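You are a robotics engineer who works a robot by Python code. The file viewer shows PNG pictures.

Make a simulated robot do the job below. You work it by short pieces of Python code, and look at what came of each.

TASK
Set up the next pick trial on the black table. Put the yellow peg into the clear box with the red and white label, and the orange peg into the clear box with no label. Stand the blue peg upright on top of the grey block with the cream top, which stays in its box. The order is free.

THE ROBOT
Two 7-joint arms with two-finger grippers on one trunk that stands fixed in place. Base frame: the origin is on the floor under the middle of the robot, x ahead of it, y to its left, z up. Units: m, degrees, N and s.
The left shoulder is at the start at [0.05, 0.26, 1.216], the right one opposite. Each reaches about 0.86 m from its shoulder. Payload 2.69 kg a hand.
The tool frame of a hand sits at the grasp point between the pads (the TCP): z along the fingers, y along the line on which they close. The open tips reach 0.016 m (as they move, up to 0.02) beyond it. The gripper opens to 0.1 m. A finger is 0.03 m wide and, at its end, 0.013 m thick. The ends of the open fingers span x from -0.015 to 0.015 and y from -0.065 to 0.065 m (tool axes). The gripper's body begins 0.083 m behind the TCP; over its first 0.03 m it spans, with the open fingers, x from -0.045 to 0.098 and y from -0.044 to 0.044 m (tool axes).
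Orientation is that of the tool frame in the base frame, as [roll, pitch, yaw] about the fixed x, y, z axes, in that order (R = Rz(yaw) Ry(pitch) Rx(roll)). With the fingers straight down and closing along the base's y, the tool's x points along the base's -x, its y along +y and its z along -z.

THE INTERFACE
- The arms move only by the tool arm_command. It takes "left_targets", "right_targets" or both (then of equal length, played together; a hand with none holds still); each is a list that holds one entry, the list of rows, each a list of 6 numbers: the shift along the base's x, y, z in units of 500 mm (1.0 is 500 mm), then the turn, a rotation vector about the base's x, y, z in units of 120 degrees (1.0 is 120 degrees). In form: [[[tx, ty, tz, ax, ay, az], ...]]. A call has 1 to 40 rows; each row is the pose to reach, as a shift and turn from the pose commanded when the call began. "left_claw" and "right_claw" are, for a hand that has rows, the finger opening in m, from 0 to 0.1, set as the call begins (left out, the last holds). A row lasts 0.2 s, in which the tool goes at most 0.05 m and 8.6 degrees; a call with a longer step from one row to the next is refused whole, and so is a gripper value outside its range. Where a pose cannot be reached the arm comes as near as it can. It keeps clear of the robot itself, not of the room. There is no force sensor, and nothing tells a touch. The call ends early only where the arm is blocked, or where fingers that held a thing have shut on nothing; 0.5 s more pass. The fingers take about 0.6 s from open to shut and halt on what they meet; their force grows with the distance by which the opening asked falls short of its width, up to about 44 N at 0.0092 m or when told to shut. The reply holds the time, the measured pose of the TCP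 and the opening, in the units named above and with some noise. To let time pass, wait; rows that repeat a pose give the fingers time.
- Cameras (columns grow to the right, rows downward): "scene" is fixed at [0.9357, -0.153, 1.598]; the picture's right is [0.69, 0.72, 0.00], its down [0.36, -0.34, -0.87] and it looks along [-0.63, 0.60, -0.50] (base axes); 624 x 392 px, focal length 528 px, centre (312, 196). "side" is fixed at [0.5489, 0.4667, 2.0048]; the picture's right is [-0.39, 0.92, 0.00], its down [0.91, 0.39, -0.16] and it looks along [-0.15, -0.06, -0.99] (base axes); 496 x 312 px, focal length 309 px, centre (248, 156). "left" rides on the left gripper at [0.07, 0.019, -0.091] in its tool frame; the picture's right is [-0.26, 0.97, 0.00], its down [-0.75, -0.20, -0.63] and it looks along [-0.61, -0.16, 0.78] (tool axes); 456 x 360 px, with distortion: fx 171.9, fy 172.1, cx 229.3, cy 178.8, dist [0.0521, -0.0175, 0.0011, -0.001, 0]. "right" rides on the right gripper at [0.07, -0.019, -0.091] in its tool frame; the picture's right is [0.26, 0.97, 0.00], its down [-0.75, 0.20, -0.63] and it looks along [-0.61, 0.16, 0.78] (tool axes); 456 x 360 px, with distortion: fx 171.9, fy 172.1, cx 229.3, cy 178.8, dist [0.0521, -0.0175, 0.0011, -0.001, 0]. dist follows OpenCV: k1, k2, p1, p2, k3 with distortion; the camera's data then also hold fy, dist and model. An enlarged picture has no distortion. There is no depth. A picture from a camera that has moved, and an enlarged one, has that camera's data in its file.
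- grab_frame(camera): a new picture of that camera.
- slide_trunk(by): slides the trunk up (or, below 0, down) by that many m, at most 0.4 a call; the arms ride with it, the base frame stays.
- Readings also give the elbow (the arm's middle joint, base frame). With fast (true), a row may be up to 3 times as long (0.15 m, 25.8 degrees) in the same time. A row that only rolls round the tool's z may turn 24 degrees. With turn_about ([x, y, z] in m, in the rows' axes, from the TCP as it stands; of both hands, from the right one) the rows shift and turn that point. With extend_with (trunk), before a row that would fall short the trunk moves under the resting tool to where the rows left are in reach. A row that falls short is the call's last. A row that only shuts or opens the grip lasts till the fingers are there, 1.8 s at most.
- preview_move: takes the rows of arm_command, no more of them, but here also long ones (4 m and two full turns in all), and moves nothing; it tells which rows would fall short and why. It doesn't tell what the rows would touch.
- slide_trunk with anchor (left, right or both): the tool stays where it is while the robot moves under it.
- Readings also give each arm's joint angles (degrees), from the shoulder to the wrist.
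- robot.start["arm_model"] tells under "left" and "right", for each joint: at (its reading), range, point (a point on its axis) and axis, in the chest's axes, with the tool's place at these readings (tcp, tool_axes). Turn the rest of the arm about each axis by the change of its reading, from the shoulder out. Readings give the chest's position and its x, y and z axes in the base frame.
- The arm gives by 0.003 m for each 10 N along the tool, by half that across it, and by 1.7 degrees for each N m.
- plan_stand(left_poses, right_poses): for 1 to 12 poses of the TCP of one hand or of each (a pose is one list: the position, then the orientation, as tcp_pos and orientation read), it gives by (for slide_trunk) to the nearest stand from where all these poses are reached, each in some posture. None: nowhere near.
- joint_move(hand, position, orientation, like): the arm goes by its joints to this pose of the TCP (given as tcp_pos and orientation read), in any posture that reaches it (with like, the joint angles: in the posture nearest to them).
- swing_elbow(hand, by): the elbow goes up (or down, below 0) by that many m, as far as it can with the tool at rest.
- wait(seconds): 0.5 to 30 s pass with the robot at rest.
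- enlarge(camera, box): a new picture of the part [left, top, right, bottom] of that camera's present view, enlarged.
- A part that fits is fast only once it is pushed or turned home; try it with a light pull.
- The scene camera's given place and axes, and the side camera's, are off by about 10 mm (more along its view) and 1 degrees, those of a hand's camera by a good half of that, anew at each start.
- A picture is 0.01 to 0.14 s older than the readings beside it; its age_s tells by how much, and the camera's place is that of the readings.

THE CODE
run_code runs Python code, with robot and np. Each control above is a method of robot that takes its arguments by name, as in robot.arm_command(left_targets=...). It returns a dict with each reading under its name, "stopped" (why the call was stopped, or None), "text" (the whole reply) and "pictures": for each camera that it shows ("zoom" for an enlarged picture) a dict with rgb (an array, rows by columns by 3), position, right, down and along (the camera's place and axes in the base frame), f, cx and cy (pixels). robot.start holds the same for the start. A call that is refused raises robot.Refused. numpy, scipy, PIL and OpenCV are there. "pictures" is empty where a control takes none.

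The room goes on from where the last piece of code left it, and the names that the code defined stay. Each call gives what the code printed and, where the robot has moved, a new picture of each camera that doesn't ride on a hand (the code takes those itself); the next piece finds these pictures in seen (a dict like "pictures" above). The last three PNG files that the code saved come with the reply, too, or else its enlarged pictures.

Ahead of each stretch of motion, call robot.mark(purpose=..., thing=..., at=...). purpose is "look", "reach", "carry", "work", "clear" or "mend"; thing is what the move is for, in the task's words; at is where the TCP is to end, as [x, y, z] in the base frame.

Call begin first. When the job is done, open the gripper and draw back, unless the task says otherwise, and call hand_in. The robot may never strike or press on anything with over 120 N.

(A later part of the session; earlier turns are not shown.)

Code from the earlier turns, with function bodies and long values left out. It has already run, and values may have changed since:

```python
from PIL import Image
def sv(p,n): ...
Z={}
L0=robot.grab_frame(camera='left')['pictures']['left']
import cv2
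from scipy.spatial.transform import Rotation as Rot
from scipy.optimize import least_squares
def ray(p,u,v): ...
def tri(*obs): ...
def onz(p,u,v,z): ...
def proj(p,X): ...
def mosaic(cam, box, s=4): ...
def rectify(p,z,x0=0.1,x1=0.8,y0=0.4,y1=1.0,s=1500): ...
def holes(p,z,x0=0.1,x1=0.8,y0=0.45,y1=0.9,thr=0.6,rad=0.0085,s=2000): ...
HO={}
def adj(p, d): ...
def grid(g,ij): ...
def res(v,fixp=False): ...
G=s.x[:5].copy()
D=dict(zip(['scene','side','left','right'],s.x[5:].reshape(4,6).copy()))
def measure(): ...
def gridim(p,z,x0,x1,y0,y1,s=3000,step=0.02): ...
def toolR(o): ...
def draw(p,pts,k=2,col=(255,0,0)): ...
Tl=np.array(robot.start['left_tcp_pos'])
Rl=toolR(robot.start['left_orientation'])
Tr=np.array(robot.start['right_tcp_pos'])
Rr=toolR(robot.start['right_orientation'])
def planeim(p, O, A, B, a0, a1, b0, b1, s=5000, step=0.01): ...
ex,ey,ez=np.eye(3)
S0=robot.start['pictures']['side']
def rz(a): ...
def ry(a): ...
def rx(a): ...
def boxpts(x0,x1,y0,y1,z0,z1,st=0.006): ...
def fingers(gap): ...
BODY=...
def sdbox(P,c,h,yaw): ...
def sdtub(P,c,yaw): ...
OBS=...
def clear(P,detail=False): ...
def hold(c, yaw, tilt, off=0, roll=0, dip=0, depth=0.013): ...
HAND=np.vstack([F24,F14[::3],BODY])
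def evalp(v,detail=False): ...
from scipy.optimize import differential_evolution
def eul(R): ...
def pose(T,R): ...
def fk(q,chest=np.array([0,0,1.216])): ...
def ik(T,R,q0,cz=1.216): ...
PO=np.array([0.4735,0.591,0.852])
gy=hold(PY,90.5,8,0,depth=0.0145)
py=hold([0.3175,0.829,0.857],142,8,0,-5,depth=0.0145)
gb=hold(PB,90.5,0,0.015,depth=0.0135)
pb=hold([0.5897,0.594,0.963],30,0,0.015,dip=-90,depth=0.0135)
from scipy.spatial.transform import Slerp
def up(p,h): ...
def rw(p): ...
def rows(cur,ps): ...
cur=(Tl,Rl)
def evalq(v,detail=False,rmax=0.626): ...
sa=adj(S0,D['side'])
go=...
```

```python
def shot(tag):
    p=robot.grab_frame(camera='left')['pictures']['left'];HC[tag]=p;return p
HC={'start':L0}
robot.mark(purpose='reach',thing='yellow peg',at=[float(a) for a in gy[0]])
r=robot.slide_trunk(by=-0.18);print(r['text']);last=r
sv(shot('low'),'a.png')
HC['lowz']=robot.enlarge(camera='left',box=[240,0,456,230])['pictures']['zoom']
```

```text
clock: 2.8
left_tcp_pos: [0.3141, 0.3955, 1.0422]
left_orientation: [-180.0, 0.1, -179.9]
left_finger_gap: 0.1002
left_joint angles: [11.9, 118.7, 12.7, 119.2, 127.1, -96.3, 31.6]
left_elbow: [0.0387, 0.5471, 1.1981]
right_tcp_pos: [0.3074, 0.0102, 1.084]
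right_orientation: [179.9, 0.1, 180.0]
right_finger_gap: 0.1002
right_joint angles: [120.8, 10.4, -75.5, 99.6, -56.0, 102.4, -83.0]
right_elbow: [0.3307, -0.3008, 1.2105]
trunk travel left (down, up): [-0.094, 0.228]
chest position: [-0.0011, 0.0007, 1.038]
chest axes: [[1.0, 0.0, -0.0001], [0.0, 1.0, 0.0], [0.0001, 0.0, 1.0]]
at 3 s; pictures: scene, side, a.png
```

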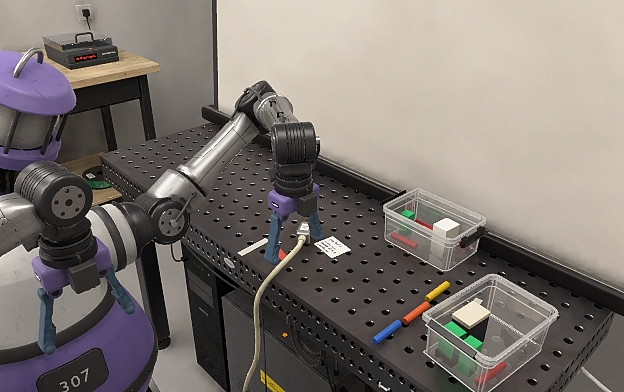

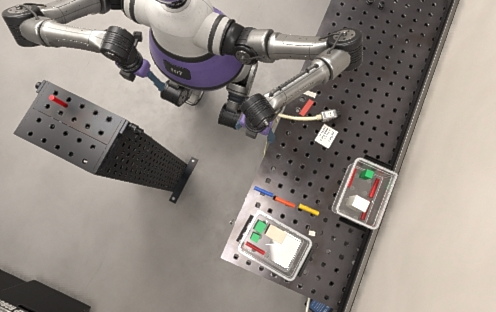

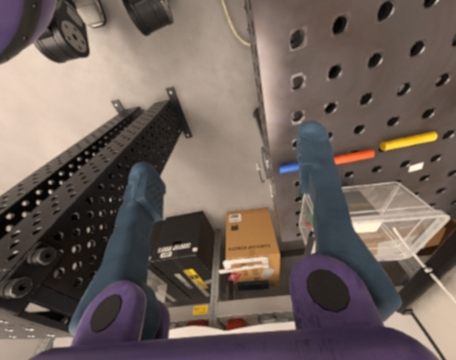

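```python
from scipy.ndimage import gaussian_filter1d
CMD=(np.array([0.3143,0.3956,1.0418]),toolR([-180,0.05,-179.95]))
def path(wps,smooth=0.5,vmax=0.04,wmax=7.5,ramp=2.5,start=None):
    W=[start or CMD]+[w[:2] for w in wps];P=[W[0][0]];Q=[Rot.from_matrix(W[0][1]).as_quat()]
    for a,b in zip(W,W[1:]):
        n=max(np.linalg.norm(b[0]-a[0])/vmax,np.degrees(Rot.from_matrix(b[1]@a[1].T).magnitude())/wmax)
        ts=np.linspace(0,1,max(2,int(n*30))+1)[1:];sl=Slerp([0,1],Rot.from_matrix([a[1],b[1]]))
        for t in ts:
            q=sl(t).as_quat();P.append(a[0]+(b[0]-a[0])*t);Q.append(q if q@Q[-1]>0 else -q)
    X=np.hstack([P,Q])
    if len(wps)>1 and smooth>0:
        k=len(X)-1;Xp=np.vstack([2*X[0]-X[k:0:-1],X,2*X[-1]-X[-2::-1]])
        X=gaussian_filter1d(Xp,smooth*30,axis=0)[k:k+len(X)]
    Rr_=Rot.from_quat(X[:,3:])
    ds=np.maximum(np.linalg.norm(np.diff(X[:,:3],axis=0),axis=1)/vmax,np.degrees((Rr_[1:]*Rr_[:-1].inv()).magnitude())/wmax)
    S=np.r_[0,np.cumsum(ds)];n=1
    while True:
        i=np.arange(n);v=np.minimum(1,np.minimum((i+.7)/ramp,(n-i-.5)/ramp))
        if v.sum()>=S[-1]: break
        n+=1
    ss=np.cumsum(v)/v.sum()*S[-1]
    Y=np.stack([np.interp(ss,S,X[:,j]) for j in range(7)],1)
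    return [(y[:3],Rot.from_quat(y[3:]).as_matrix()) for y in Y]
def check(ps,gap=0.024,load=None):
    H=np.vstack([fingers(gap),BODY]+([load] if load is not None else []))
    c=[clear(T+H@R.T,1)[0] for T,R in ps]
    print(len(ps),'rows; clearance',c)
    print('lowest',min((T+H@R.T)[:,2].min() for T,R in ps),'|',robot.preview_move(left_targets=[rows(CMD,ps)])['text'])
def go_(ps,claw=None):
    global CMD,last
    kw={} if claw is None else {'left_claw':claw}
    last=robot.arm_command(left_targets=[rows(CMD,ps)],**kw)
    CMD=ps[-1][:2]
    e=np.array(last['left_tcp_pos'])-CMD[0];er=np.degrees(Rot.from_matrix(toolR(last['left_orientation'])@CMD[1].T).as_rotvec())
    print('stopped:',last['stopped'],'| t',last['clock'],'tcp',last['left_tcp_pos'],'err mm',(e*1000).round(1),'deg',er.round(2),'gap',last['left_finger_gap'])
    print('  joints',last['left_joint angles'],'elbow',last['left_elbow'],'chest',last['chest position'])
    if last['stopped']: print(last['text'])
    return last['stopped'] is None
def back(p,d): return (p[0]-p[1][:,2]*d,p[1])
ps=path([back(gy,.12),back(gy,.045)],smooth=0.9)
check(ps,0.05)
go_(ps,0.036)
sv(shot('y_hover'),'a.png')
```

```text
16 rows; clearance [('B', 238.5), ('B', 223.5), ('B', 202.3), ('B', 182.4), ('B', 164.1), ('B', 147.6), ('B', 133.4), ('B', 120.1), ('B', 107.3), ('B', 95.0), ('B', 83.2), ('B', 71.6), ('B', 57.2), ('A', 46.4), ('A', 44.9), ('A', 44.5)]
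lowest 0.8896167083174698 | every row is in reach
stopped: None | t 6.4 tcp [0.4638, 0.6713, 0.9102] err mm [-0.5 -1.  -0.7] deg [-0.  -0.  -0.1] gap 0.0359
  joints [-38.5, 115.6, 23.6, 65.0, 107.7, -81.6, -101.4] elbow [0.1574, 0.5529, 1.1432] chest [-0.0011, 0.0007, 1.038]
at 6 s; pictures: scene, side, a.png
```

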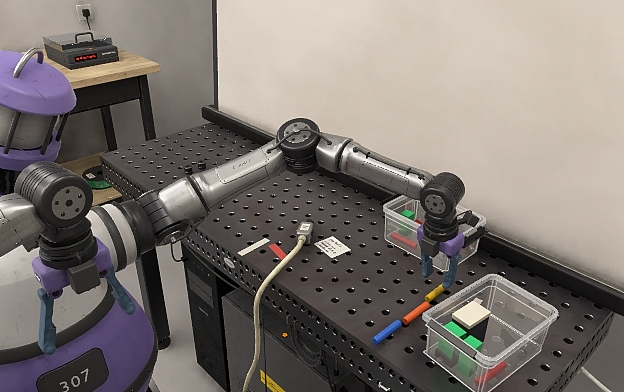

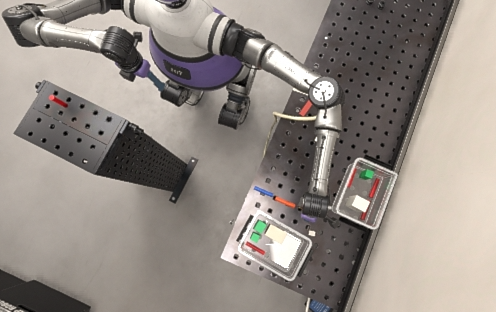

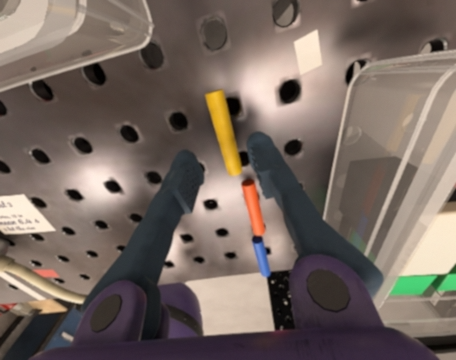

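```python
HC['yz']=robot.enlarge(camera='left',box=[70,20,370,257])['pictures']['zoom']
def addholes(n,p,thr=0.7,cam='left'):
    pa=adj(p,D[cam]);h,im=holes(pa,G[2],thr=thr,rad=0.0082)
    if len(h)==0: return im
    ij=np.round((h[:,:2]-G[:2])/0.05);e=np.linalg.norm(h[:,:2]-grid(G,ij)[:,:2],axis=1);k=e<0.006
    HO[n]=(p,ij[k],proj(pa,h[k,:3]));print(n,len(h),k.sum(),(h[k,:2]-grid(G,ij[k])[:,:2]).mean(0))
    for q in h[k]: cv2.circle(im,(int((q[1]-0.45)*2000),int((q[0]-0.1)*2000)),19,(0,255,0),1)
    return im
Image.fromarray(np.hstack([addholes('l_low',HC['lowz'])[:1050],addholes('l_y',HC['yz'])[:1050]])).save('a.png')
def camof(n): return {'sc':0,'si':1,'r':3}.get(n,2)
def calib():
    global G,D
    ln=[n for n in HO if camof(n)==2]
    def res(v):
        g=v[:5];r=[];dd=v[5:29].reshape(4,6);ee=dict(zip(ln,v[29:].reshape(-1,6)))
        for n in HO:
            p,ij,uv=HO[n];d=dd[camof(n)]+ee.get(n,0);X=grid(g,ij)
            sig=np.maximum(0.7,0.0005*p['f']/((X-p['position'])@p['along']))
            r.append(((proj(adj(p,d),X)-uv)/sig[:,None]).ravel())
        for k in range(4): r.append(dd[k]/((1 if k<2 else .6)*np.array([.006,.006,.012,.01,.01,.01])))
        for e in ee.values(): r.append(e/np.array([.0006]*3+[.001]*3))
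        r.append([(g[4]-0.05)/2e-4]);return np.concatenate(r)
    s=least_squares(res,np.r_[G,np.concatenate(list(D.values())),np.zeros(6*len(ln))],x_scale=0.01,loss='soft_l1',f_scale=2)
    G=s.x[:5].copy();D=dict(zip(['scene','side','left','right'],s.x[5:29].reshape(4,6).copy()))
    print(G,s.cost);print(s.x[5:].reshape(-1,6)*[1000,1000,1000,57.3,57.3,57.3]);print(np.sqrt(np.diag(np.linalg.inv(s.jac.T@s.jac)))[:5])
G0=G.copy();calib()
Z['yh']=robot.enlarge(camera='scene',box=[385,245,489,311])['pictures']['zoom']
def now(): return np.array(last['left_tcp_pos']),toolR(last['left_orientation'])
T,R=now();F=fingers(0.036);F=F[np.abs(F[:,0])>0.01]
Image.fromarray(draw(adj(Z['yh'],D['scene']),T+F@R.T)).save('b.png')
Image.fromarray(draw(adj(HC['yz'],D['left']),T+F@R.T,3)).save('c.png')
```

```text
l_low 23 21 [ 0.0005 -0.0001]
l_y 6 5 [-0.0017  0.0018]
[ 0.4758  0.5027  0.8456 -0.0032  0.05  ] 45.1420907447621
[[ 0.5526 -1.8907  1.8426  0.8661  0.0082 -0.3539]
 [ 2.4382 -1.0872 -1.8442  0.3269  0.2018 -0.0563]
 [ 5.1553  0.2759  6.24    0.0994  0.2025  0.1384]
 [-1.2073  1.2586 -0.2308  0.3329  0.1635  0.2174]
 [-0.0327  0.1479  0.0899  0.008  -0.0062 -0.0189]
 [ 0.095  -0.1407 -0.1874 -0.0042  0.005   0.0259]
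 [ 0.0545  0.0006  0.1361 -0.001   0.0066 -0.0028]]
[0.0009 0.0007 0.0033 0.0032 0.0001]
at 6 s; pictures: a.png, b.png, c.png
```

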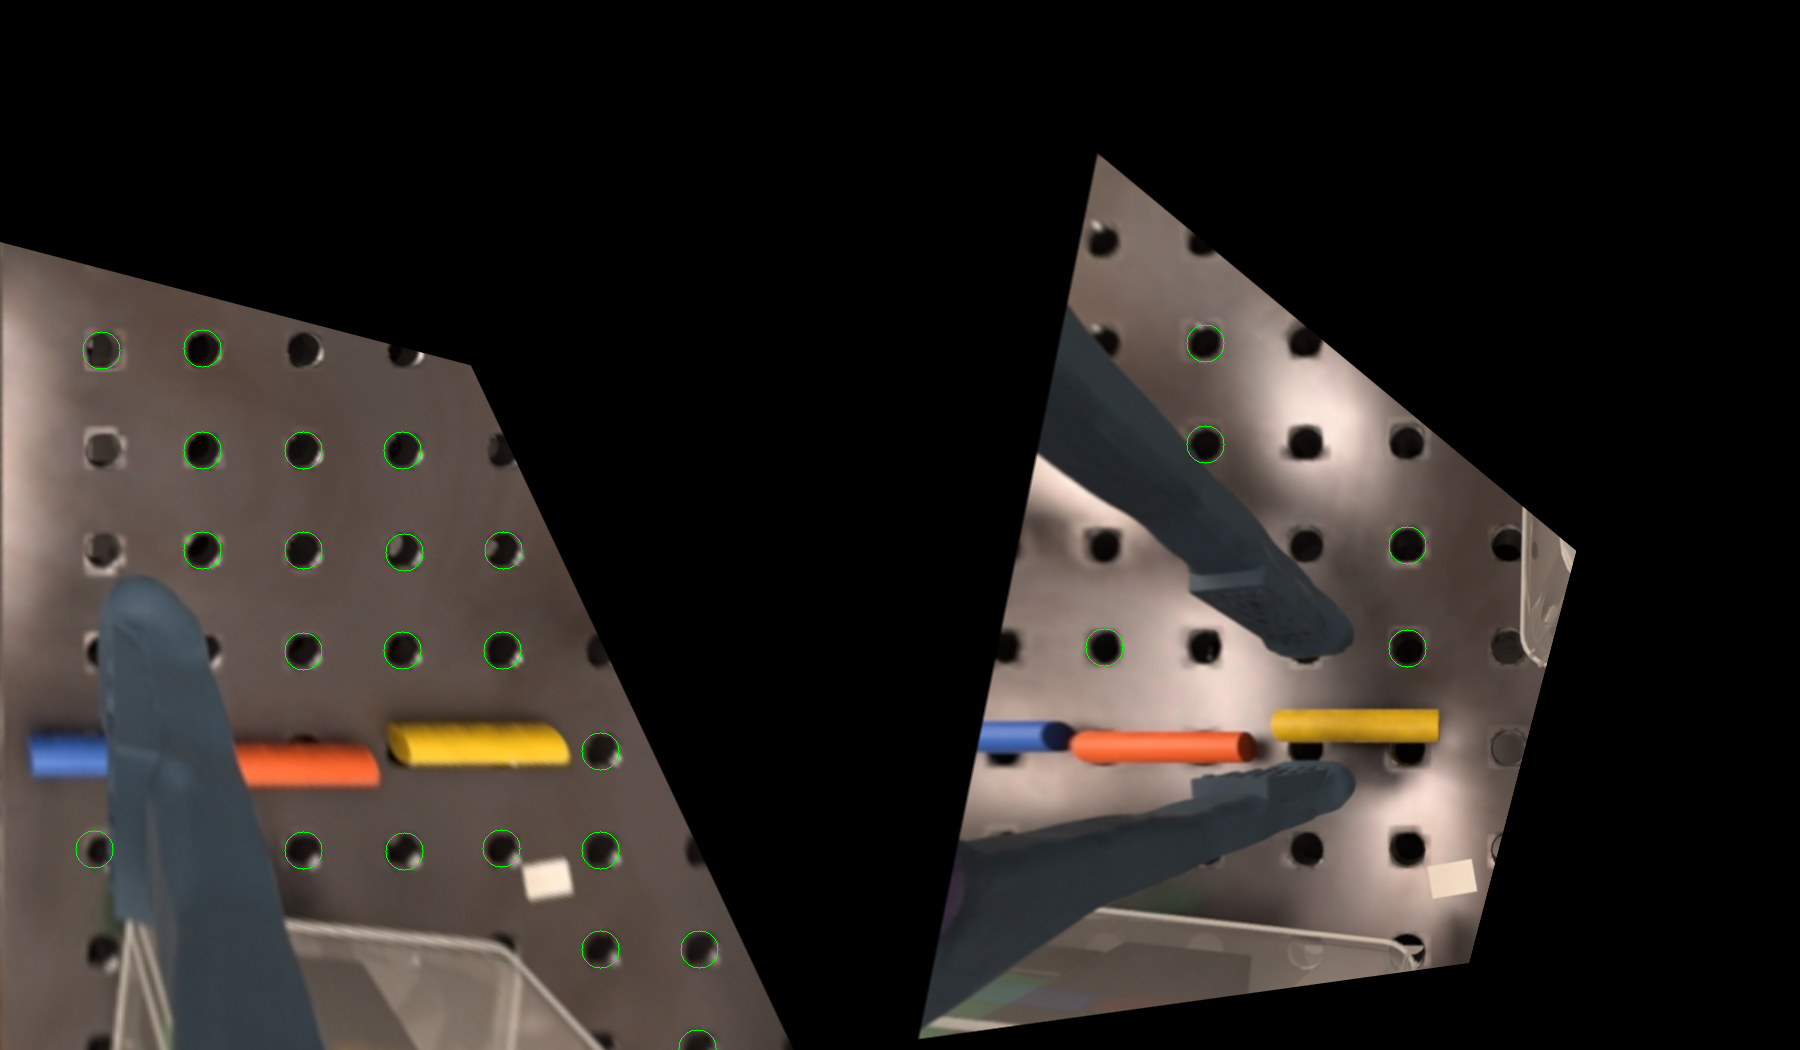

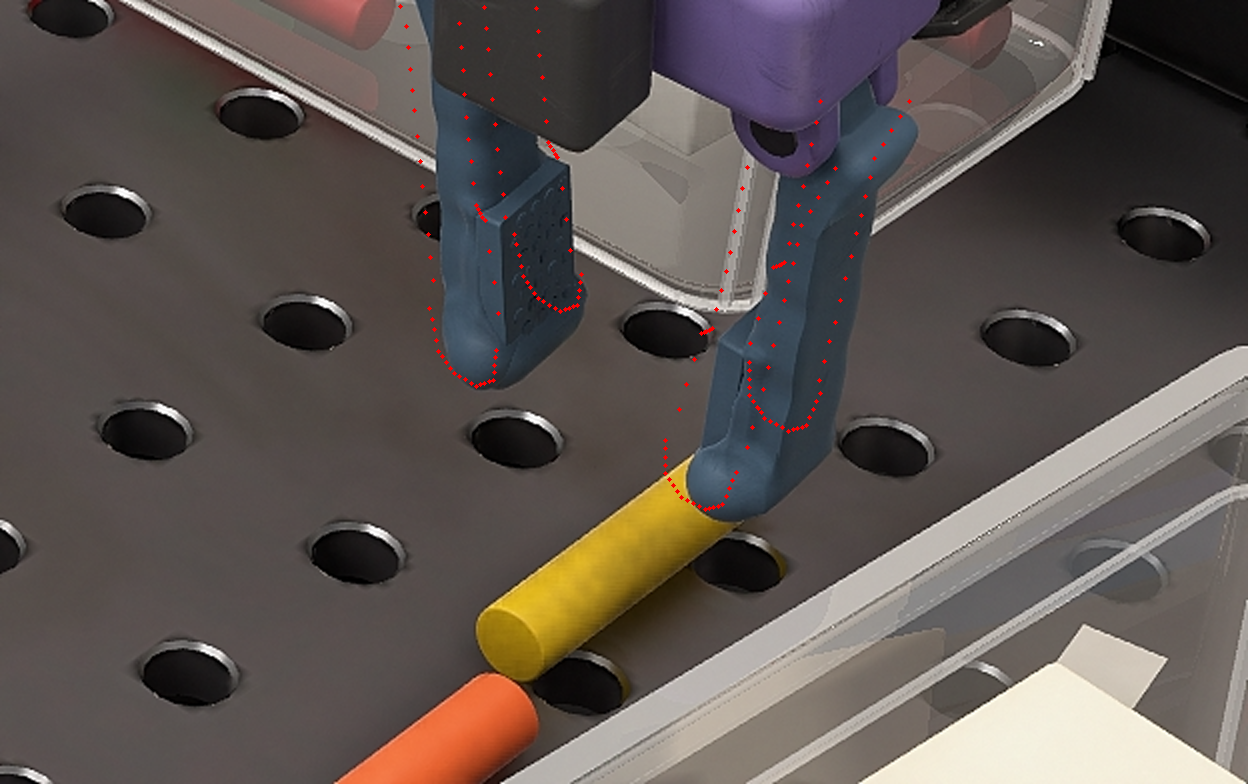

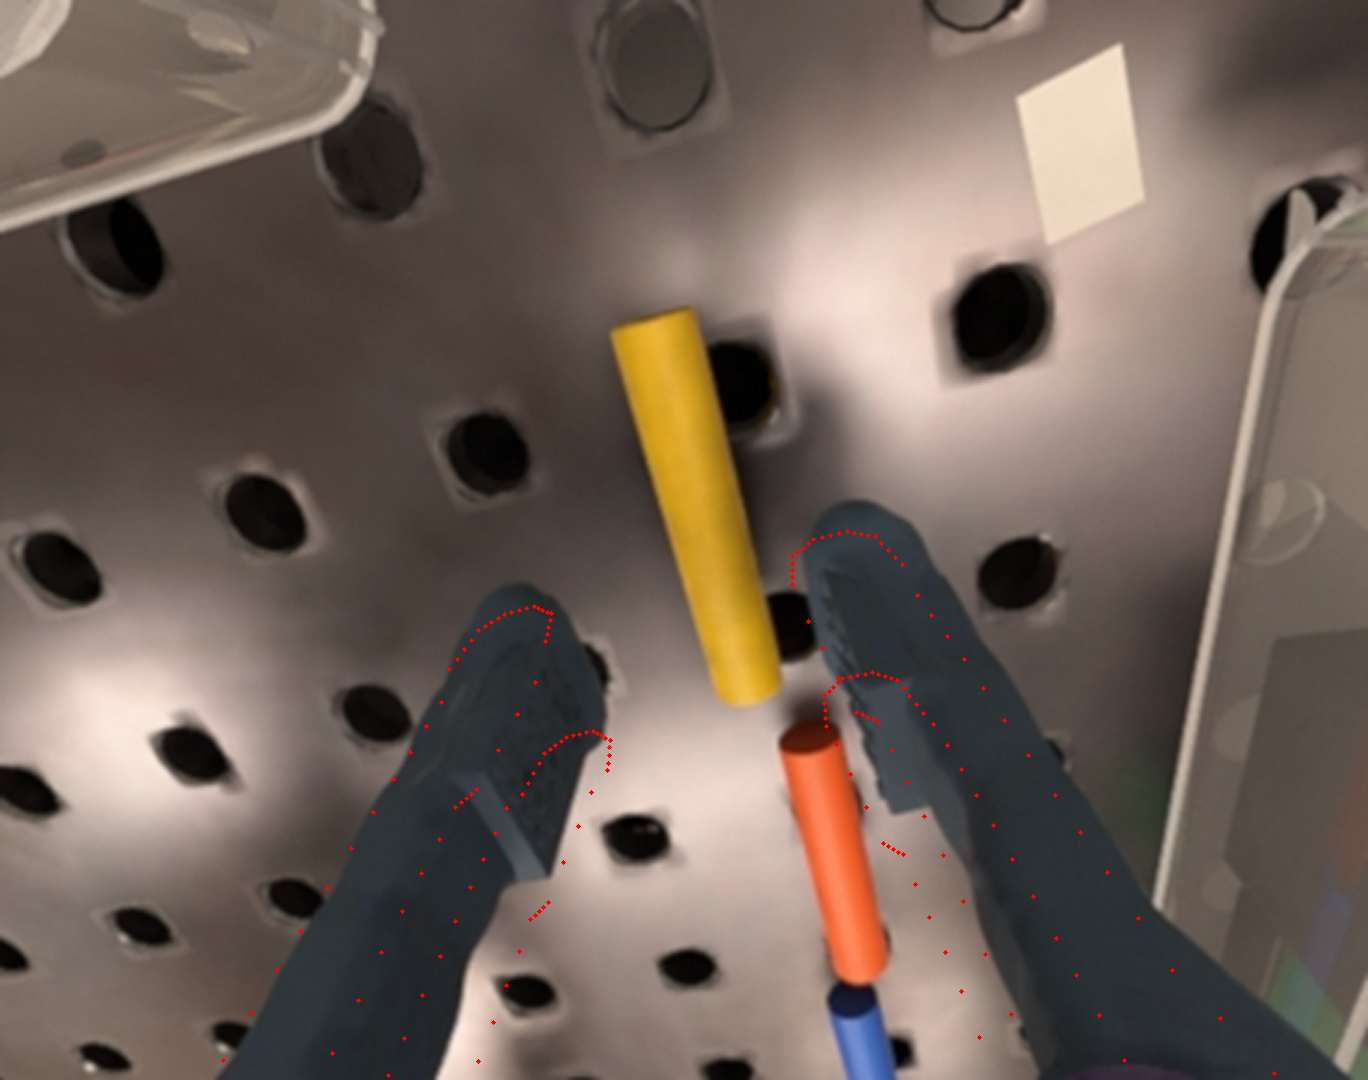

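```python
def tipc(gap,sx,sy):
    y=0.0583 if gap>0.09 else gap/2+0.0075
    return np.array([sx*0.0085,sy*y,-0.073+np.sqrt(0.0865**2-(y-0.032)**2)])
Ty,Ry=now()
FP=[(0,Z['yh'],Ty+Ry@tipc(.036,-1,-1),(482/2,352/2)),(0,Z['yh'],Ty+Ry@tipc(.036,-1,1),(727/2,480/2)),
    (0,Z['f1'],Tl+Rl@tipc(.1,-1,-1),(360/2,715/2)),(0,Z['f1'],Tl+Rl@tipc(.1,-1,1),(951/2,481/2)),
    (0,Z['f2'],Tr+Rr@tipc(.1,-1,-1),(113/2,716/2)),(0,Z['f2'],Tr+Rr@tipc(.1,-1,1),(890/2,441/2)),
    (2,HC['yz'],Ty+Ry@tipc(.036,1,1),(861/3,555/3)),(2,HC['yz'],Ty+Ry@tipc(.036,1,-1),(518/3,628/3)),
    (2,Z['f3'],Tl+Rl@tipc(.1,1,1),(1090/3,172/3)),(2,Z['f3'],Tl+Rl@tipc(.1,1,-1),(243/3,358/3))]
CN=['scene','side','left','right']
def calib():
    global G,D
    ln=[n for n in HO if camof(n)==2]
    def fpres(dd): return [(proj(adj(p,dd[k]),X)-uv)/p['f']*((X-p['position'])@p['along'])*1000 for k,p,X,uv in FP]
    def res(v):
        g=v[:5];r=[];dd=v[5:29].reshape(4,6);ee=dict(zip(ln,v[29:].reshape(-1,6)))
        for n in HO:
            p,ij,uv=HO[n];d=dd[camof(n)]+ee.get(n,0);X=grid(g,ij)
            sig=np.maximum(0.7,0.0005*p['f']/((X-p['position'])@p['along']))
            r.append(((proj(adj(p,d),X)-uv)/sig[:,None]).ravel())
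        for k in range(4): r.append(dd[k]/((1 if k<2 else .6)*np.array([.006,.006,.012,.01,.01,.01])))
        for e in ee.values(): r.append(e/np.array([.0006]*3+[.001]*3))
        r+=fpres(dd)
        r.append([(g[4]-0.05)/1e-3]);return np.concatenate(r)
    s=least_squares(res,np.r_[G,np.concatenate(list(D.values())),np.zeros(6*len(ln))],x_scale=0.01,loss='soft_l1',f_scale=2)
    G=s.x[:5].copy();D=dict(zip(CN,s.x[5:29].reshape(4,6).copy()))
    print(G,G[4],s.cost);print(s.x[5:].reshape(-1,6)*[1000,1000,1000,57.3,57.3,57.3]);print(np.sqrt(np.diag(np.linalg.inv(s.jac.T@s.jac)))[:5])
    print(np.array(fpres(s.x[5:29].reshape(4,6))).round(1).tolist())
addholes('l_y',HC['yz'],0.5)
calib();measure()
```

```text
l_y 20 12 [-0.0001 -0.0002]
[0.475  0.5014 0.8482 0.0014 0.05  ] 0.050022390104252364 67.62585448112779
[[ 1.9514 -3.6055 -1.5389  0.8771 -0.1984 -0.4997]
 [ 1.9149 -2.3016 -5.5659  0.3397  0.148  -0.3182]
 [ 2.6193  2.9914  4.5307  0.177   0.3993 -0.0601]
 [-4.1229  3.0868 -2.2603  0.3011  0.318   0.0326]
 [-0.1786  0.0132 -0.0452  0.0171 -0.0104 -0.0228]
 [-0.0359 -0.5103 -0.397   0.0077  0.0044  0.0171]
 [ 0.6047  0.057   0.2138 -0.0086  0.0216  0.0086]]
[0.0005 0.0005 0.0007 0.002  0.0001]
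[[0.8, 0.2], [-0.7, 0.2], [-1.1, -0.2], [0.1, -0.4], [-0.4, 0.3], [0.2, 0.2], [-0.1, 1.6], [2.7, 2.0], [-1.8, -1.4], [-0.9, -0.2]]
b0 (array([0.4697, 0.4645, 0.8563]), [0.0005, 0.0005])
b1 (array([0.4685, 0.5405, 0.8538]), [0.0001, 0.0001])
o0 (array([0.4748, 0.553 , 0.8563]), [0.0002, 0.0002])
o1 (array([0.4733, 0.63  , 0.8529]), [0.0005, 0.0005])
y0 (array([0.4651, 0.643 , 0.8575]), [0.0005, 0.0005])
y1 (array([0.4637, 0.7196, 0.8538]), [0.0002, 0.0002])
cream -x-y (array([0.5671, 0.5656, 0.929 ]), [0.0, 0.0])
cream -x+y (array([0.5733, 0.6285, 0.9275]), [0.0006, 0.0006])
cream +x+y (array([0.6137, 0.6247, 0.9278]), [0.0002, 0.0002])
cream +x-y (array([0.6072, 0.5621, 0.9278]), [0.0005, 0.0005])
white -x-y (array([0.3587, 0.7991, 0.9316]), [0.0001, 0.0001])
white -x+y (array([0.3613, 0.8527, 0.9288]), [0.0004, 0.0004])
white +x+y (array([0.4007, 0.8494, 0.9287]), [0.0005, 0.0005])
white +x-y (array([0.3969, 0.7981, 0.9294]), [0.0005, 0.0005])
greenA -x-y (array([0.2539, 0.8084, 0.9132]), [0.0003, 0.0003])
greenA +x+y (array([0.2758, 0.833 , 0.9133]), [0.0026, 0.0026])
greenA +x-y (array([0.2745, 0.8057, 0.9134]), [0.0014, 0.0014])
greenB1 -x+y (array([0.5733, 0.5541, 0.9207]), [0.0015, 0.0015])
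greenB1 +x+y (array([0.6079, 0.5507, 0.9217]), [0.0001, 0.0001])
greenB2 -x+y (array([0.6188, 0.5478, 0.922 ]), [0.0002, 0.0002])
greenB2 +x+y (array([0.6445, 0.5457, 0.9236]), [0.0005, 0.0005])
redB 0 (array([0.6649, 0.5154, 0.8607]), [0.0001, 0.0001])
redB 1 (array([0.6715, 0.5918, 0.8579]), [0.0004, 0.0004])
redA 0 (array([0.2522, 0.7871, 0.8557]), [0.0006, 0.0006])
redA 1 (array([0.3275, 0.7834, 0.8604]), [0.0001, 0.0001])
rimB -x-y (array([0.5429, 0.5102, 0.946 ]), [0.0036, 0.0036])
rimB -x+y (array([0.5632, 0.7099, 0.9451]), [0.0022, 0.0022])
rimB +x+y (array([0.7044, 0.7033, 0.9403]), [0.0001, 0.0001])
rimB +x-y (array([0.6846, 0.496 , 0.943 ]), [0.0006, 0.0006])
rimA -x-y (array([0.2374, 0.757 , 0.9458]), [0.0006, 0.0006])
rimA -x+y (array([0.2362, 0.904 , 0.9439]), [0.0002, 0.0002])
rimA +x+y (array([0.4402, 0.8965, 0.9432]), [0.0001, 0.0001])
rimA +x-y (array([0.4415, 0.7532, 0.9454]), [0.0016, 0.0016])
at 6 s; pictures: none, as the robot has not moved
```

```python
SH=np.array([0.0003,0.0008,0.0035])
_clear=clear
def clear(P,detail=False): return _clear(P-SH,detail)
PY=np.array([0.4644,0.6813,0.8556]);PO=np.array([0.474,0.5915,0.8556]);PB=np.array([0.4691,0.5025,0.8556])
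gy=hold(PY,90.7,8,0,depth=0.0145)
ps=path([gy],vmax=0.02);check(ps,0.036)
if go_(ps):
    sv(shot('y_down'),'a.png')
    go_([CMD],0.0)
    sv(shot('y_grip'),'b.png')
    Z['yg']=robot.enlarge(camera='scene',box=[385,250,489,316])['pictures']['zoom'];sv(Z['yg'],'c.png')
```

```text
5 rows; clearance [('A', 48.6), ('latA', 41.8), ('latA', 26.8), ('latA', 17.7), ('latA', 14.7)]
lowest 0.8491553878460191 | every row is in reach
stopped: None | t 7.7 tcp [0.4648, 0.6796, 0.8693] err mm [ 0.4  0.3 -0.7] deg [-0.  -0.  -0.2] gap 0.0359
  joints [-43.7, 114.7, 23.8, 64.5, 108.1, -76.6, -101.8] elbow [0.1645, 0.5541, 1.1298] chest [-0.0016, 0.0002, 1.0381]
stopped: None | t 8.6 tcp [0.4642, 0.6792, 0.8696] err mm [-0.2 -0.1 -0.4] deg [-0.  -0.  -0.2] gap 0.0148
  joints [-43.6, 114.6, 23.7, 64.7, 108.0, -76.6, -101.7] elbow [0.1645, 0.5541, 1.1298] chest [-0.0011, 0.0006, 1.038]
at 9 s; pictures: scene, side, a.png, b.png, c.png
```

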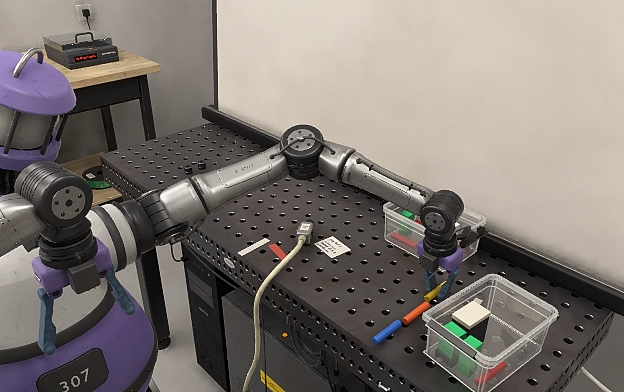

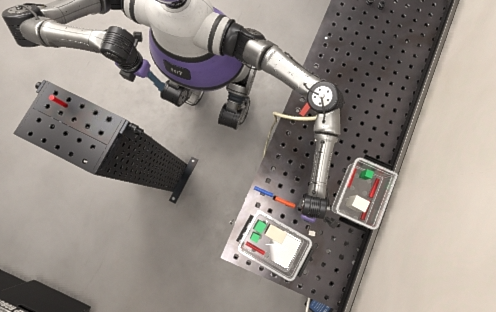

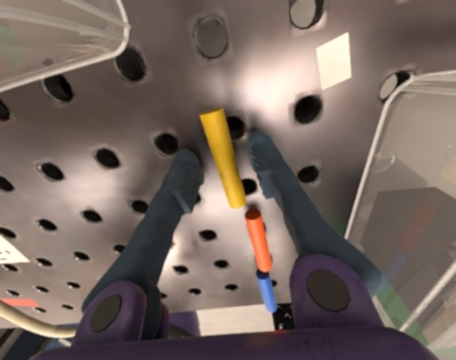

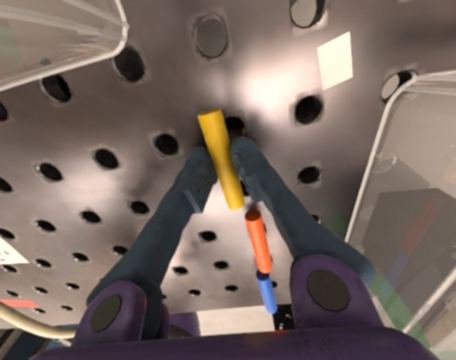

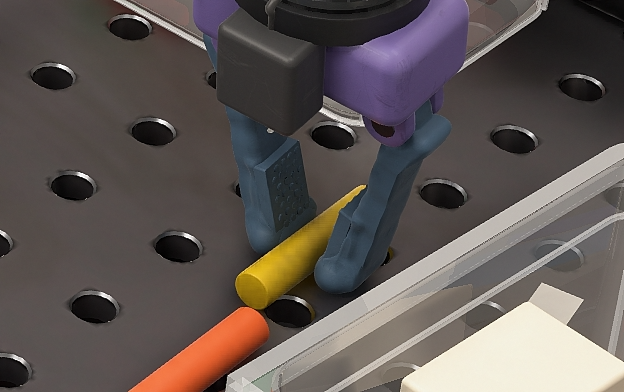

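```python
def pegpts(g,c):
    P=np.array([[x,0.0074*np.cos(a),0.0074*np.sin(a)] for x in np.linspace(-.038,.038,11) for a in np.arange(8)*np.pi/4])
    return (c+P@g[2].T-g[0])@g[1]
LY=pegpts(gy,PY)
py=hold([0.3175,0.8305,0.8605],143,8,0,-4.5,depth=0.0145)
print(clear(py[0]+HAND@py[1].T,1),clear(py[0]+LY@py[1].T,1))
robot.mark(purpose='carry',thing='yellow peg',at=[float(a) for a in py[0]])
ps=path([up(gy,.135),up(py,.14),up(py,.095)],smooth=0.7)
check(ps,0.015,LY)
go_(ps)
sv(shot('y_over'),'a.png')
HC['yoz']=robot.enlarge(camera='left',box=[70,20,370,257])['pictures']['zoom']
Z['yo']=robot.enlarge(camera='scene',box=[360,130,520,280])['pictures']['zoom']
T,R=now()
def corners(n):
    c,h,yaw=OBS[n];return np.array([c+SH+rz(yaw)@(np.array(h)*[a,b,d]) for a in(-1,1) for b in(-1,1) for d in(-1,1)])
pp=np.vstack([T+np.vstack([LY[:8],LY[-8:]])@R.T]+[corners(n) for n in('white','gA','rA1','rA2')])
Image.fromarray(draw(adj(HC['yoz'],D['left']),pp,2,(0,0,255))).save('b.png');Image.fromarray(draw(adj(Z['yo'],D['scene']),pp,2,(0,0,255))).save('c.png')
```

```text
[('white', 7.5), ('rA1', 8.2), ('rA2', 10.0), ('wall', 10.8)] [('A', 6.1), ('white', 7.7), ('rA2', 9.6), ('gA', 12.4)]
13 rows; clearance [('latA', 25.4), ('A', 45.6), ('A', 46.0), ('A', 47.4), ('A', 44.1), ('A', 40.7), ('A', 41.7), ('A', 42.9), ('wall', 46.0), ('wall', 29.0), ('wall', 14.1), ('wall', 11.2), ('wall', 10.8)]
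lowest 0.8590920532626288 | every row is in reach
stopped: None | t 11.7 tcp [0.3183, 0.8291, 0.9681] err mm [-0.1  0.7 -1.7] deg [ 0.3   0.31 -0.24] gap 0.0148
  joints [-22.2, 107.8, 15.2, 41.6, 97.8, -94.1, -79.4] elbow [0.1076, 0.5737, 1.1253] chest [-0.0011, 0.0008, 1.038]
at 12 s; pictures: scene, side, a.png, b.png, c.png
```

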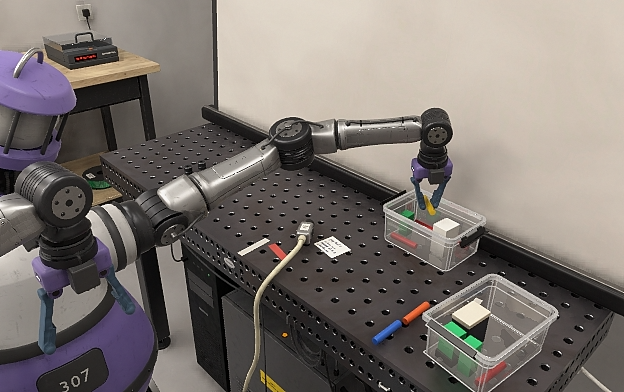

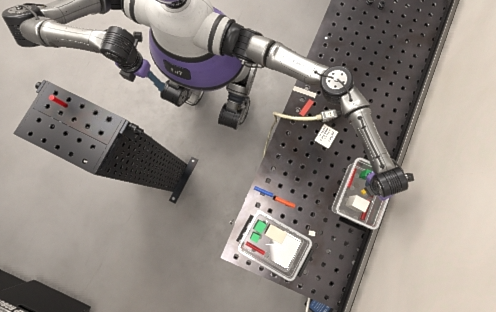

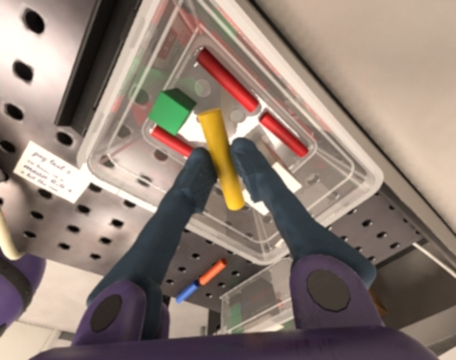

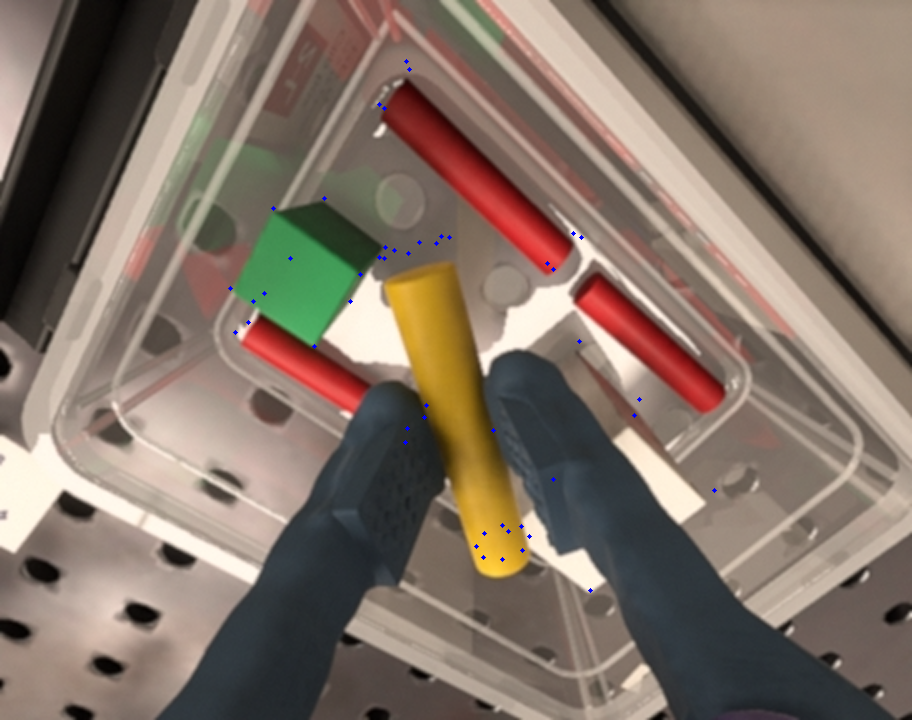

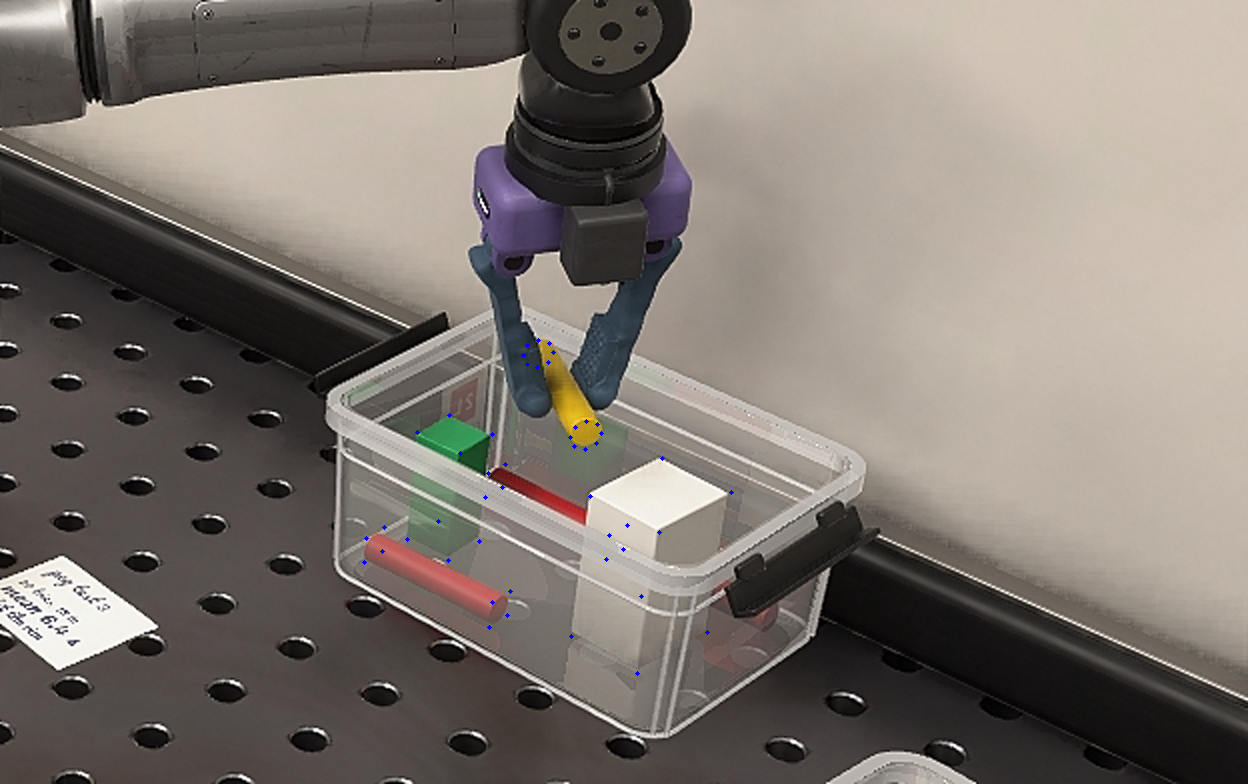

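```python
a=adj(HC['yoz'],D['left']);b=adj(Z['yo'],D['scene'])
E=[]
for u,v in [((420,275),(540,354)),((501,558),(587,431))]:
    X,e=tri((a,u[0]/2,u[1]/2),(b,v[0]/2,v[1]/2));E.append(X);print(X,e,(X-T)@R)
print(np.linalg.norm(E[0]-E[1]),LY[-8:].mean(0),LY[:8].mean(0))
for n,u,v in [('g -x+y',(272,212),(449,417)),('g +x+y',(356,275),(489,434)),('g +x-y',(315,345),(461,451)),('g -x-y',(236,288),(420,433)),('w -x+y',(624,428),(661,460)),('w +x+y',(705,500),(726,492))]:
    print(n,tri((a,u[0]/2,u[1]/2),(b,v[0]/2,v[1]/2)))
sv(robot.enlarge(camera='side',box=[330,140,450,230])['pictures']['zoom'],'a.png')
```

```text
[0.2906 0.851  0.9567] [0.0003, 0.0003] [ 0.0333 -0.0003  0.0164]
[0.3487 0.8061 0.9573] [0.0003, 0.0003] [-0.0393 -0.0007  0.0051]
0.07348255891409812 [0.0376 0.     0.0198] [-0.0376 -0.      0.0092]
g -x+y (array([0.2539, 0.8334, 0.9129]), [0.0002, 0.0002])
g +x+y (array([0.2787, 0.8334, 0.9139]), [0.0003, 0.0003])
g +x-y (array([0.2796, 0.8098, 0.9143]), [0.0002, 0.0002])
g -x-y (array([0.2546, 0.8102, 0.9132]), [0.0002, 0.0002])
w -x+y (array([0.3632, 0.849 , 0.9303]), [0.0008, 0.0008])
w +x+y (array([0.4006, 0.8468, 0.9309]), [0.0001, 0.0001])
at 12 s; pictures: a.png
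```

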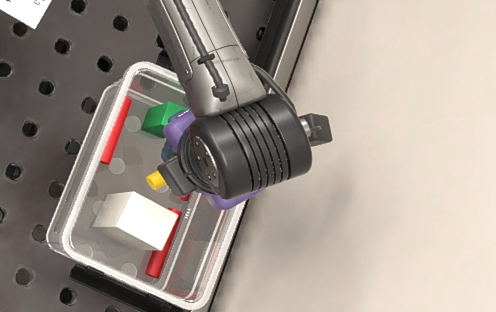

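```python
py=(np.array([0.3178,0.8283,0.8775]),py[1])
ps=path([py],vmax=0.025);check(ps,0.024,LY+[-0.003,0,-0.003])
if go_(ps):
    sv(shot('y_in'),'a.png')
    robot.mark(purpose='clear',thing='yellow peg',at=[float(a) for a in py[0]+[0,0,.12]])
    go_([CMD],0.024)
    sv(shot('y_rel'),'b.png')
    sv(robot.enlarge(camera='scene',box=[370,170,500,280])['pictures']['zoom'],'c.png')
```

```text
6 rows; clearance [('wall', 10.9), ('white', 6.2), ('white', 5.4), ('white', 5.5), ('white', 5.6), ('white', 5.7)]
lowest 0.8557972031041954 | every row is in reach
stopped: None | t 13.2 tcp [0.3185, 0.8273, 0.8773] err mm [ 0.7 -1.  -0.2] deg [-0.08 -0.03  0.07] gap 0.0148
  joints [-22.9, 100.8, 10.7, 48.6, 96.9, -85.1, -74.6] elbow [0.0945, 0.5829, 1.0881] chest [-0.0011, 0.0007, 1.0377]
stopped: None | t 13.8 tcp [0.3185, 0.8273, 0.8776] err mm [ 0.7 -1.   0.1] deg [-0.08 -0.03  0.07] gap 0.024
  joints [-22.8, 100.8, 10.7, 48.6, 96.9, -85.1, -74.6] elbow [0.0939, 0.5832, 1.0897] chest [-0.0011, 0.0007, 1.0377]
at 14 s; pictures: scene, side, a.png, b.png, c.png
```

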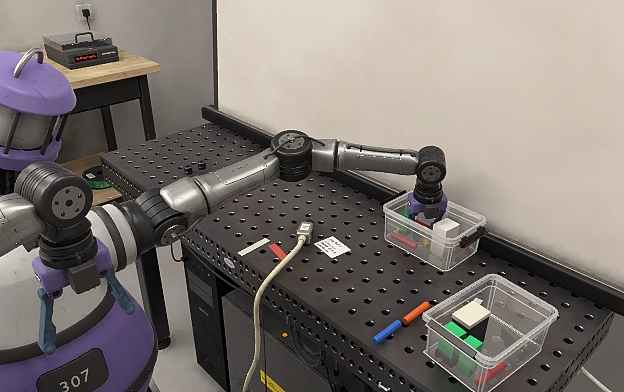

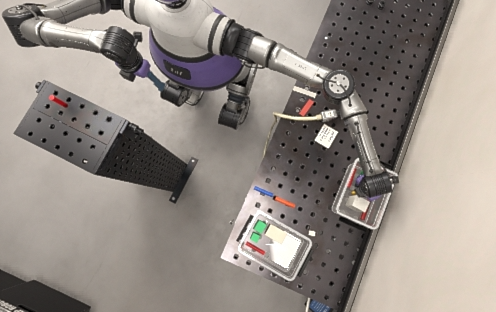

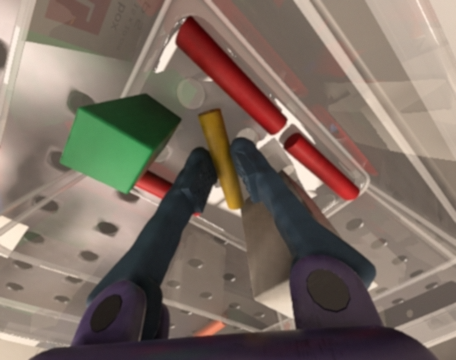

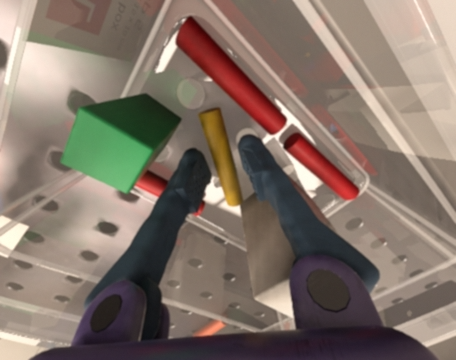

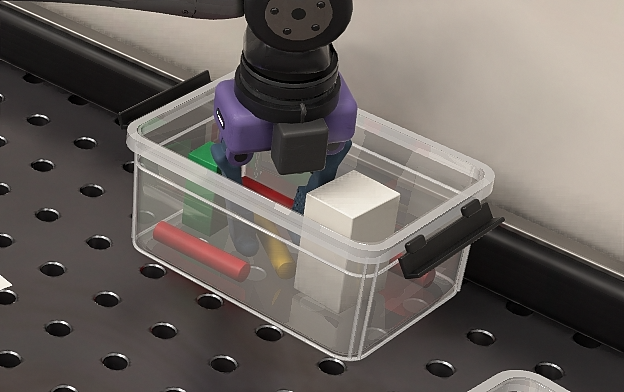

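```python
PO=np.array([0.475,0.591,0.856])
go=hold(PO,91,15,-0.021,depth=0.0155)
ps=path([(CMD[0]+[0,0,.075],CMD[1]),(CMD[0]+[0.003,-0.008,.108],CMD[1])],smooth=0.3,ramp=1.5);check(ps,0.024)
if go_(ps):
    robot.mark(purpose='reach',thing='orange peg',at=[float(a) for a in go[0]])
    ps=path([(go[0]+[-0.01,0.015,.135],go[1]),up(go,.04)],smooth=1.0,ramp=2);check(ps,0.034)
    go_(ps,0.034)
    sv(shot('o_hover'),'a.png')
    HC['oz']=robot.enlarge(camera='left',box=[70,20,370,257])['pictures']['zoom']
    ims=[planeim(adj(HC[n],D['left']),ez*0.856,ex,ey,0.41,0.54,0.44,0.74,4000) for n in('oz','yz','y_down')]
    Image.fromarray(np.vstack(ims)).save('b.png')
```

```text
4 rows; clearance [('gA', 10.9), ('wall', 11.0), ('wall', 15.9), ('wall', 18.9)]
lowest 0.8739419784317517 | every row is in reach
stopped: None | t 15.1 tcp [0.322, 0.8195, 0.9853] err mm [ 1.2 -0.8 -0.2] deg [-0.08 -0.03  0.07] gap 0.024
  joints [-19.6, 109.0, 13.4, 42.9, 98.7, -95.6, -78.1] elbow [0.1077, 0.5738, 1.1349] chest [-0.0012, 0.0007, 1.0377]
11 rows; clearance [('wall', 28.9), ('A', 35.1), ('A', 23.4), ('A', 29.5), ('A', 42.6), ('A', 70.5), ('B', 81.7), ('B', 56.8), ('B', 39.4), ('B', 30.5), ('B', 27.7)]
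lowest 0.8891978280104528 | every row is in reach
stopped: None | t 17.7 tcp [0.4761, 0.565, 0.909] err mm [ 0.7 -1.  -2. ] deg [-0.  -0.   0.2] gap 0.0337
  joints [-34.5, 120.3, 22.9, 86.4, 101.3, -80.3, -77.6] elbow [0.1608, 0.5434, 1.1692] chest [-0.001, 0.0007, 1.0377]
at 18 s; pictures: scene, side, a.png, b.png
```

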